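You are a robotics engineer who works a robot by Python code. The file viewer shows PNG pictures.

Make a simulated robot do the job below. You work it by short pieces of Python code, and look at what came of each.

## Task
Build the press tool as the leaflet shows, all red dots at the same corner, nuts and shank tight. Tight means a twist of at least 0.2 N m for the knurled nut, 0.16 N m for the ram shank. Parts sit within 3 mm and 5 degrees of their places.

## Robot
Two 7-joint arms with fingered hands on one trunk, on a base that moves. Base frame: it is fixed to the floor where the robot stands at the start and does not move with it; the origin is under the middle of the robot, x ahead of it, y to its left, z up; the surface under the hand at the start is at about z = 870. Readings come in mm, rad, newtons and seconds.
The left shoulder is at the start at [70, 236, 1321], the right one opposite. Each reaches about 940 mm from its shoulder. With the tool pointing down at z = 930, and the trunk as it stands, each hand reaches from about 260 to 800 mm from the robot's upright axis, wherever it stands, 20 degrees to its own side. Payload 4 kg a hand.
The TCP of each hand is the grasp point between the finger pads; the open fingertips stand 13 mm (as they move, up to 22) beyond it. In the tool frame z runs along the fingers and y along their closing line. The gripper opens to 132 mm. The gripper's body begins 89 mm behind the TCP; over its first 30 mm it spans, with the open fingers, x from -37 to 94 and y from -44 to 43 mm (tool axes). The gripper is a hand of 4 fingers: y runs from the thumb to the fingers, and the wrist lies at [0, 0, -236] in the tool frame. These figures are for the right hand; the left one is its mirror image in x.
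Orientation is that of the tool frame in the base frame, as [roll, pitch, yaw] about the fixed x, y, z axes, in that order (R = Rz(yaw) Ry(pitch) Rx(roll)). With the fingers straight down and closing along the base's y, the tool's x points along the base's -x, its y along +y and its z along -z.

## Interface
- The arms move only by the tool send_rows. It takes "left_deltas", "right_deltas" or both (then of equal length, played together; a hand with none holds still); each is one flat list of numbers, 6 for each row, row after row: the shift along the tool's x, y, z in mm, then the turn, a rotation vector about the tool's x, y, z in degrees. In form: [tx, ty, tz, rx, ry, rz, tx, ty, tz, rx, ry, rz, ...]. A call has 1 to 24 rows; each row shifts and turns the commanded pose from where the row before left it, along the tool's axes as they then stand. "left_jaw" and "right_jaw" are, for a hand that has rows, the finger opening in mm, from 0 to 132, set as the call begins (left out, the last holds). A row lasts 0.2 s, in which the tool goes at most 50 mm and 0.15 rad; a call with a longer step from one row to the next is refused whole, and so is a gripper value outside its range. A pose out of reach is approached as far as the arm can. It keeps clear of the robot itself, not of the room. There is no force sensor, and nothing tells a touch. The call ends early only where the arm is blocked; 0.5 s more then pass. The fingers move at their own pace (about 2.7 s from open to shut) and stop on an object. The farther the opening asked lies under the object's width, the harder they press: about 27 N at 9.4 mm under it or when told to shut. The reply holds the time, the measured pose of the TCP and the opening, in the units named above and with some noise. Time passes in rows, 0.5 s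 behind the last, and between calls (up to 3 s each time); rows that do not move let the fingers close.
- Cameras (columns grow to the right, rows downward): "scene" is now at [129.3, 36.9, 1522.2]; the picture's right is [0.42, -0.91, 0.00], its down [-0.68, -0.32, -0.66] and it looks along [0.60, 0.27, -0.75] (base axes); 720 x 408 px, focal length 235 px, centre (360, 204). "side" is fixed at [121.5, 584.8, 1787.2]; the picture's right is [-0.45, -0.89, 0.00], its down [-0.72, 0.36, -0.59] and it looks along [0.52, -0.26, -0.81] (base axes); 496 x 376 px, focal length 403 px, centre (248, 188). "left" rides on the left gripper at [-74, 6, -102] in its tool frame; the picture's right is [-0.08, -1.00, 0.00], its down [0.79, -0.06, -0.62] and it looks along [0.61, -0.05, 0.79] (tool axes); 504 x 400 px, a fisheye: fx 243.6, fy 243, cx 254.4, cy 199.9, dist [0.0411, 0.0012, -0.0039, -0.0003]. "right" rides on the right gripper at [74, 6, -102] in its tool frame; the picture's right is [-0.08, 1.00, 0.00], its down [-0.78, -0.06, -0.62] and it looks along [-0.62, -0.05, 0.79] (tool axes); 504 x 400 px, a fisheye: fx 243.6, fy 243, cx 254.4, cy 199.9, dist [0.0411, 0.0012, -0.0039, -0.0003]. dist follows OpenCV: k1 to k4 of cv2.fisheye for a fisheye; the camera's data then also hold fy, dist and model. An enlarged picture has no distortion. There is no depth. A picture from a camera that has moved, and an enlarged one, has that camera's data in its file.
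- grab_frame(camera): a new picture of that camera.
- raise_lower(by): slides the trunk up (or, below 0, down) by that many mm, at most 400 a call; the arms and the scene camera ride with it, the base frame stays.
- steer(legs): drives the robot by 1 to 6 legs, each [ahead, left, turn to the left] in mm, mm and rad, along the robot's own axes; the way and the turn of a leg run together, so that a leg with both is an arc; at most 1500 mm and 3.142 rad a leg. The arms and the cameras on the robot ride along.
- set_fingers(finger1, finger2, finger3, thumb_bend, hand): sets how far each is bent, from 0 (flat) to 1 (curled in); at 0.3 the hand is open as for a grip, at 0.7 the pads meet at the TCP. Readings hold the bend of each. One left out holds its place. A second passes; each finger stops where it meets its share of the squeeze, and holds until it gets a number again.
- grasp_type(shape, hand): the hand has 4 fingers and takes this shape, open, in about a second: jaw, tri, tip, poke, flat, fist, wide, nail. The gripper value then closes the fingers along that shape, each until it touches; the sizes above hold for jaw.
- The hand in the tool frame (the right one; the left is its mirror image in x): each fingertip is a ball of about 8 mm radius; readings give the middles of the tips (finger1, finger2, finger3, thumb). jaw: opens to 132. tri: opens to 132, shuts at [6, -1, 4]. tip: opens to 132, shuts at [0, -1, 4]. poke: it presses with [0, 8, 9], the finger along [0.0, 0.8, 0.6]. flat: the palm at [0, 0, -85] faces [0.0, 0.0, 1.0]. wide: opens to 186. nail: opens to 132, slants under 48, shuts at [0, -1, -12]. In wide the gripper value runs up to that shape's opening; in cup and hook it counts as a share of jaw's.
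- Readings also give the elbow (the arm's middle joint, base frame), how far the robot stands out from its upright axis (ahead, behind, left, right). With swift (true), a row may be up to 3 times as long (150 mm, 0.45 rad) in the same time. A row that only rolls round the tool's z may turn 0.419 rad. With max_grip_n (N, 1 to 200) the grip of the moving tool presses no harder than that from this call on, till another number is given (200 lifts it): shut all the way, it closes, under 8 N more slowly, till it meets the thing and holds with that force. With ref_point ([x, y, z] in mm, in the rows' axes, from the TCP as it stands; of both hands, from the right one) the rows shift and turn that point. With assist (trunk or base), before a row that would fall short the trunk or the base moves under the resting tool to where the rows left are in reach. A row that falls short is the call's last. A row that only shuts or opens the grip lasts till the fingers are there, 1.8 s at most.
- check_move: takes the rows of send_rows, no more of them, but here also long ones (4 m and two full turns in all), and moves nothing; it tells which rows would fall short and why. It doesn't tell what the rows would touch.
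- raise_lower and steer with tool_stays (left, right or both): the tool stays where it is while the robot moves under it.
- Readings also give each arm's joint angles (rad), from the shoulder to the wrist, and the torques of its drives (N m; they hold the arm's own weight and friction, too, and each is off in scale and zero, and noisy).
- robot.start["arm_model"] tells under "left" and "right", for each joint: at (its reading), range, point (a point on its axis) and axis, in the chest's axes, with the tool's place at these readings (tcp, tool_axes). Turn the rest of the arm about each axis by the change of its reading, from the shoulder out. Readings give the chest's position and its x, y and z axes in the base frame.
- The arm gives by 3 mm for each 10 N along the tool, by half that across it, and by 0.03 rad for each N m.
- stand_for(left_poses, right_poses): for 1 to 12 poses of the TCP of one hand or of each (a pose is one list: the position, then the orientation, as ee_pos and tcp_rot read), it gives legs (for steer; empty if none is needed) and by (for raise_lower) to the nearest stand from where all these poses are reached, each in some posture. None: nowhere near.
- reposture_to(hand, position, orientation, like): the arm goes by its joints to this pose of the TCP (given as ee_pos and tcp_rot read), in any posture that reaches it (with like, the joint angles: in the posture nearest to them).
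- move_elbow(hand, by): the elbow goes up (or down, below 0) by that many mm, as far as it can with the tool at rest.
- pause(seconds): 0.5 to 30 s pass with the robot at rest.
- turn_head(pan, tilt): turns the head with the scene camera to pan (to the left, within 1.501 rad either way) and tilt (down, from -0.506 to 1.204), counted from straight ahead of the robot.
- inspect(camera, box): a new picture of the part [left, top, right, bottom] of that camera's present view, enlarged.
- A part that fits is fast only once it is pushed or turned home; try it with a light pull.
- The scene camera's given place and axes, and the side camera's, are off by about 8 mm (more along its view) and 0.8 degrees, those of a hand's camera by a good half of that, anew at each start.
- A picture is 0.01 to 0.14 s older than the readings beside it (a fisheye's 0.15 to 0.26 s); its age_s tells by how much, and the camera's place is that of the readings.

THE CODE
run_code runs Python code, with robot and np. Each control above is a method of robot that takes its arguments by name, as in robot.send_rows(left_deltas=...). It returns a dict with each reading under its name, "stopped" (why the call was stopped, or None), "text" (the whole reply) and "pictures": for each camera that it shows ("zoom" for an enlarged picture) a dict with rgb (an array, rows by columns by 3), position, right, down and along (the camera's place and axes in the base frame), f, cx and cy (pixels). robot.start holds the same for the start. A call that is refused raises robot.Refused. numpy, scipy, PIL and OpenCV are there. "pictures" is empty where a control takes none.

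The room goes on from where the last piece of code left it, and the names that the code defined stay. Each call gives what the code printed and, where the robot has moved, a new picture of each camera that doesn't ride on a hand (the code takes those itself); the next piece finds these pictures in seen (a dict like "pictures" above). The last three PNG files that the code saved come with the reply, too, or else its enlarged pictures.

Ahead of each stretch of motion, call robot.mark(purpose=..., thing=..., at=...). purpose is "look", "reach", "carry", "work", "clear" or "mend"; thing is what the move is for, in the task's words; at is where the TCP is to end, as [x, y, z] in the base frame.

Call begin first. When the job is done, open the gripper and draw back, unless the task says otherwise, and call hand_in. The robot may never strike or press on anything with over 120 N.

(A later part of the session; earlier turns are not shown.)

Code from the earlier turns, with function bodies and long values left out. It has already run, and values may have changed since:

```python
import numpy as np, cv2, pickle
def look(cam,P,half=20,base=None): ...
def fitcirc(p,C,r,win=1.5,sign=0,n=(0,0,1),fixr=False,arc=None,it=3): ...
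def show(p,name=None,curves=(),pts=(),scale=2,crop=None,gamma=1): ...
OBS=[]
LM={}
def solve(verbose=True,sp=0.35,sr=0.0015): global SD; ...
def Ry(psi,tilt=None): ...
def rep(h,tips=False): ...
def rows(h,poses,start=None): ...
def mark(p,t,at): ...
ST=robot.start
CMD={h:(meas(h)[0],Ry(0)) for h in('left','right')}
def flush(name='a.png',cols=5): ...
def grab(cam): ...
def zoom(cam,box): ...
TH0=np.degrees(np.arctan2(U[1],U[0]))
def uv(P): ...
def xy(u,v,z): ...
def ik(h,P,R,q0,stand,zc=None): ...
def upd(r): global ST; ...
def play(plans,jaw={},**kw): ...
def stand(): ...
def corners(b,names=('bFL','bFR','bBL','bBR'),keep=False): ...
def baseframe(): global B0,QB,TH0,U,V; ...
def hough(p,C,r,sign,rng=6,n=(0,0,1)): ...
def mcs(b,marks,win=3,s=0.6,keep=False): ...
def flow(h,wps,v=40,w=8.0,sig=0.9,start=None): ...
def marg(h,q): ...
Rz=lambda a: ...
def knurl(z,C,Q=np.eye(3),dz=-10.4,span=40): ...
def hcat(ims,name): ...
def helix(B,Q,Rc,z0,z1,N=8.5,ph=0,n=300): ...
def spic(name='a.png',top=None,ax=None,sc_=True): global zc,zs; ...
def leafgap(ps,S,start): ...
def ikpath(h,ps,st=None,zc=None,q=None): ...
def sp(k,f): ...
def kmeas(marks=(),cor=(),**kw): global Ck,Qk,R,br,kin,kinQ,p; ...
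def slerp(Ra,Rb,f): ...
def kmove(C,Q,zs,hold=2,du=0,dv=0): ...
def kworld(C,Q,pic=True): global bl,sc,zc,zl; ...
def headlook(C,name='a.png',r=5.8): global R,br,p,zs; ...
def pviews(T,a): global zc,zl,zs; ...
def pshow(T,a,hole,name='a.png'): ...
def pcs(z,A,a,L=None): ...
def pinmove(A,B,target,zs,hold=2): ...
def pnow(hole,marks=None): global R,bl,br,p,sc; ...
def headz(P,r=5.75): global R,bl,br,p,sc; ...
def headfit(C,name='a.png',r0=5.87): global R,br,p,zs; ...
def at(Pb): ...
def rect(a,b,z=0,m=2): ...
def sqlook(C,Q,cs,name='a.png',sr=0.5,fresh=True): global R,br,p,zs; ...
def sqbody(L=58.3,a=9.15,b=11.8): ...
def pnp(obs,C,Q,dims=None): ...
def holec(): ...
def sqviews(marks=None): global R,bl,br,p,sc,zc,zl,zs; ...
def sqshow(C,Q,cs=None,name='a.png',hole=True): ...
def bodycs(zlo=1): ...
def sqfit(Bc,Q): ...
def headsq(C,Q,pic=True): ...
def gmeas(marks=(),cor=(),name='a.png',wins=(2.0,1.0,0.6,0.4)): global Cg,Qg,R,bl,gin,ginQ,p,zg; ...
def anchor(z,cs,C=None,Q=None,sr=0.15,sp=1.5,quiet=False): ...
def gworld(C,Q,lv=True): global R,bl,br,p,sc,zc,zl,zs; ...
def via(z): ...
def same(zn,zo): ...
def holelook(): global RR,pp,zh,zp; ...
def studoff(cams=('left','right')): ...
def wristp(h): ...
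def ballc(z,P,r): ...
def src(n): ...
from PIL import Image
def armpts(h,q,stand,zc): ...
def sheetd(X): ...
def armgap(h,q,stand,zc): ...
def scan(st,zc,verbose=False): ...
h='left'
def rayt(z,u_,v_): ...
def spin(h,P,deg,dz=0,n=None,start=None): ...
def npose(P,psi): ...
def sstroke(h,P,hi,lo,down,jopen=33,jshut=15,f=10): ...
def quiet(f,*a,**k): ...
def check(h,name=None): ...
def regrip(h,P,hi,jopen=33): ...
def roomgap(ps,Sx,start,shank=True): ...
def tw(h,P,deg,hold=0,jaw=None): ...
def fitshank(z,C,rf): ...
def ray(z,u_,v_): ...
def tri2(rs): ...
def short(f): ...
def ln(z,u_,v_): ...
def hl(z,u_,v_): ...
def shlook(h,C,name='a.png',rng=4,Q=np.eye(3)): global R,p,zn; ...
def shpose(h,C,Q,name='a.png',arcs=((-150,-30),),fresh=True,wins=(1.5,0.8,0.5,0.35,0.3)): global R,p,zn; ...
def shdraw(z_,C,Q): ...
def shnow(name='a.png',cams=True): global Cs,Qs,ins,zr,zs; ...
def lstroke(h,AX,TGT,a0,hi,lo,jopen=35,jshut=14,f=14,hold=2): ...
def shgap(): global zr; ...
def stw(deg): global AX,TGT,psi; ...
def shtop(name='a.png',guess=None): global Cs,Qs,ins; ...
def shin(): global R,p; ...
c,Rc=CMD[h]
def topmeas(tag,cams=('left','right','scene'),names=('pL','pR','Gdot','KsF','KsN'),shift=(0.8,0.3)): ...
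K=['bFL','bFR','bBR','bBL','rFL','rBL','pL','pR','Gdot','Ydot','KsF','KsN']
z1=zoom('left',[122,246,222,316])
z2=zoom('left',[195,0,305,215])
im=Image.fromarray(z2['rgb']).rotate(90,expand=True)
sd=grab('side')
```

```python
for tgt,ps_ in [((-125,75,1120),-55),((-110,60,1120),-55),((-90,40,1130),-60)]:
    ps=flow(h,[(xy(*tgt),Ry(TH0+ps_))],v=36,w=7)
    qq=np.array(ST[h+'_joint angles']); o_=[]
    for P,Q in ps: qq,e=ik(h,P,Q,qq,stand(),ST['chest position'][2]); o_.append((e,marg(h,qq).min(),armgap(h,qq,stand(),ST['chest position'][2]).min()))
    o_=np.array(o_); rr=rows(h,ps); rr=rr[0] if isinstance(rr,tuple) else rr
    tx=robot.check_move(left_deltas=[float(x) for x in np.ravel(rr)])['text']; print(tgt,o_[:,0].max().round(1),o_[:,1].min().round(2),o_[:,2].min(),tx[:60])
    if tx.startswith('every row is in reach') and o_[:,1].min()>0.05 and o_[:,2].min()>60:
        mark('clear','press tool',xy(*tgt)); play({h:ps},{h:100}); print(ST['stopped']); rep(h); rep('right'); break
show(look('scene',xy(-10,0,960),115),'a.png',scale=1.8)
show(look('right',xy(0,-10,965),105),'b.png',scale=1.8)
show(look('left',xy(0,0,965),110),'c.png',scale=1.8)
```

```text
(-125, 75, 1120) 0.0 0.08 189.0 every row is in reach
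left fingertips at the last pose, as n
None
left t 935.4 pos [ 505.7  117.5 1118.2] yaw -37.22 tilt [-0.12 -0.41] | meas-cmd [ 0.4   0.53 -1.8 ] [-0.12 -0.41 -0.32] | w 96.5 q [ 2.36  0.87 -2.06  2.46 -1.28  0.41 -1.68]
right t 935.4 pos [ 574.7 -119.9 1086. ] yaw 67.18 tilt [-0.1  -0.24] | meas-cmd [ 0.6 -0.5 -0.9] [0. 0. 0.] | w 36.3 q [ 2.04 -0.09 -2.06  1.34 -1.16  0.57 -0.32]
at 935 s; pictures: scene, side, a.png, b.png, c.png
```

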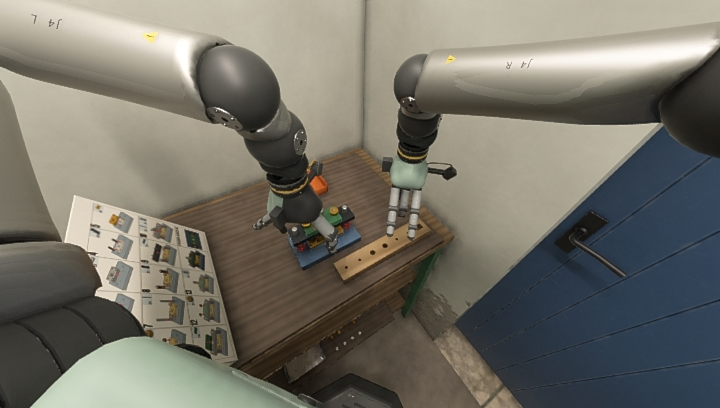

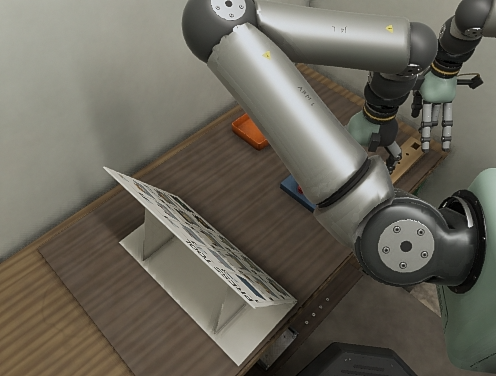

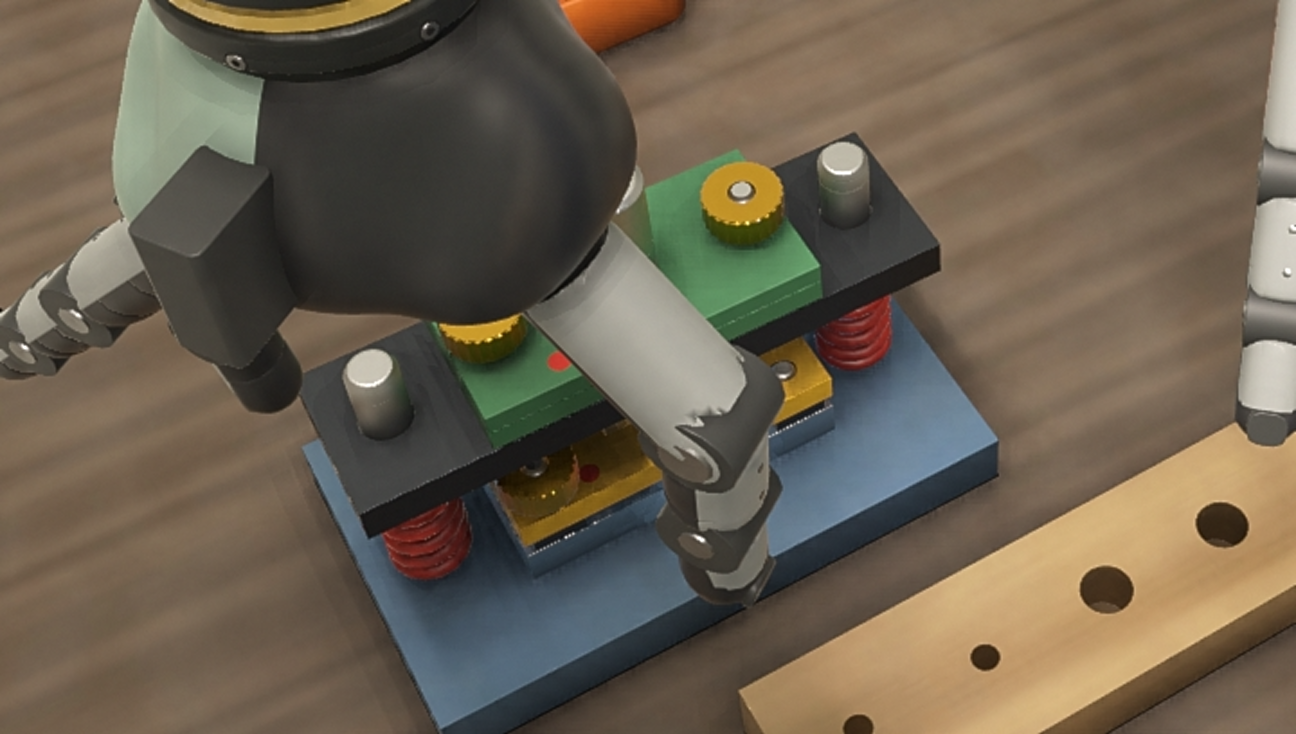

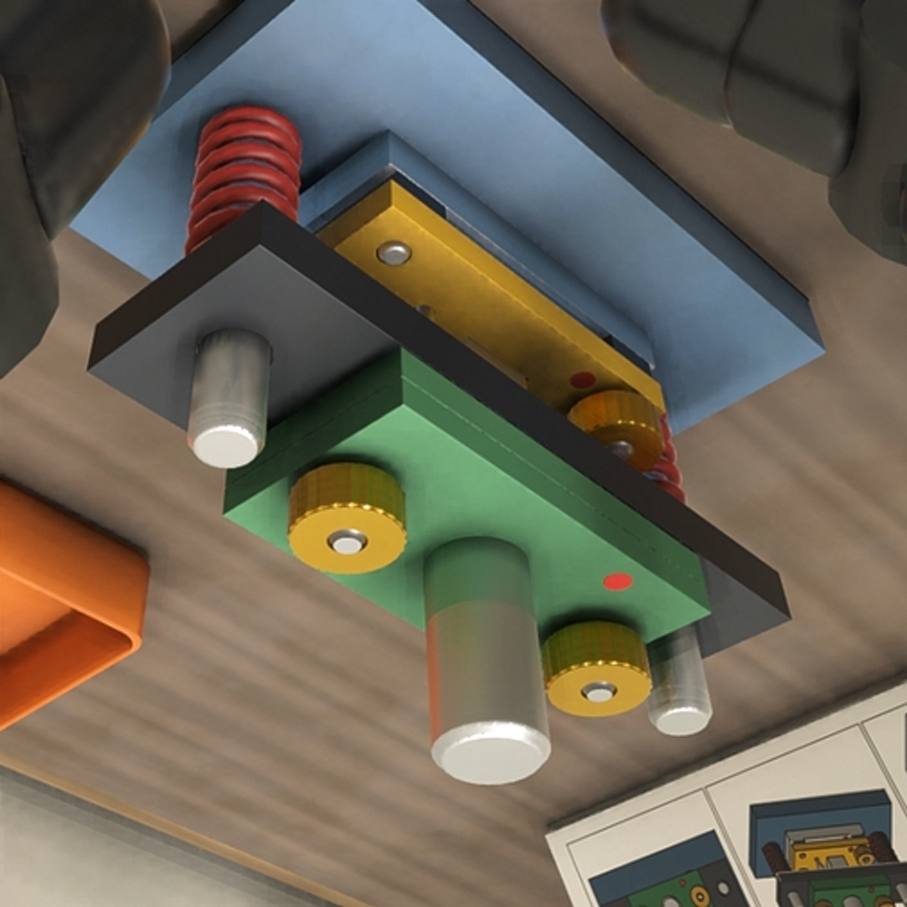

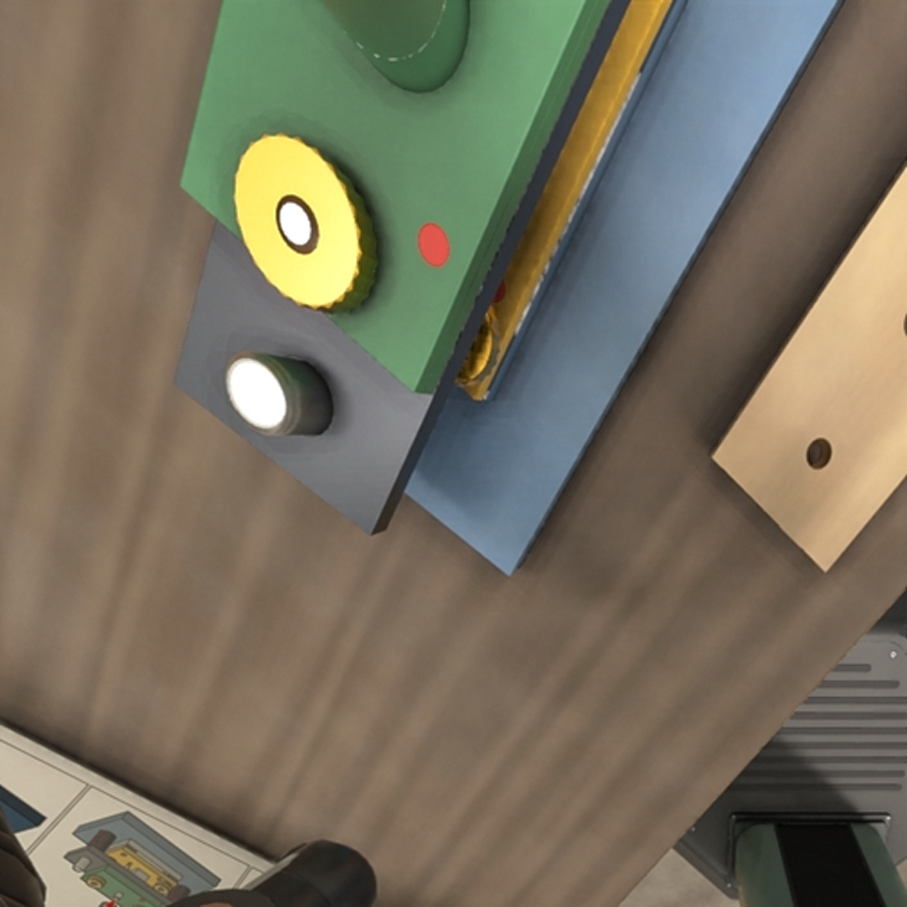

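Request:
hand_in()

```text
Handed in.
```

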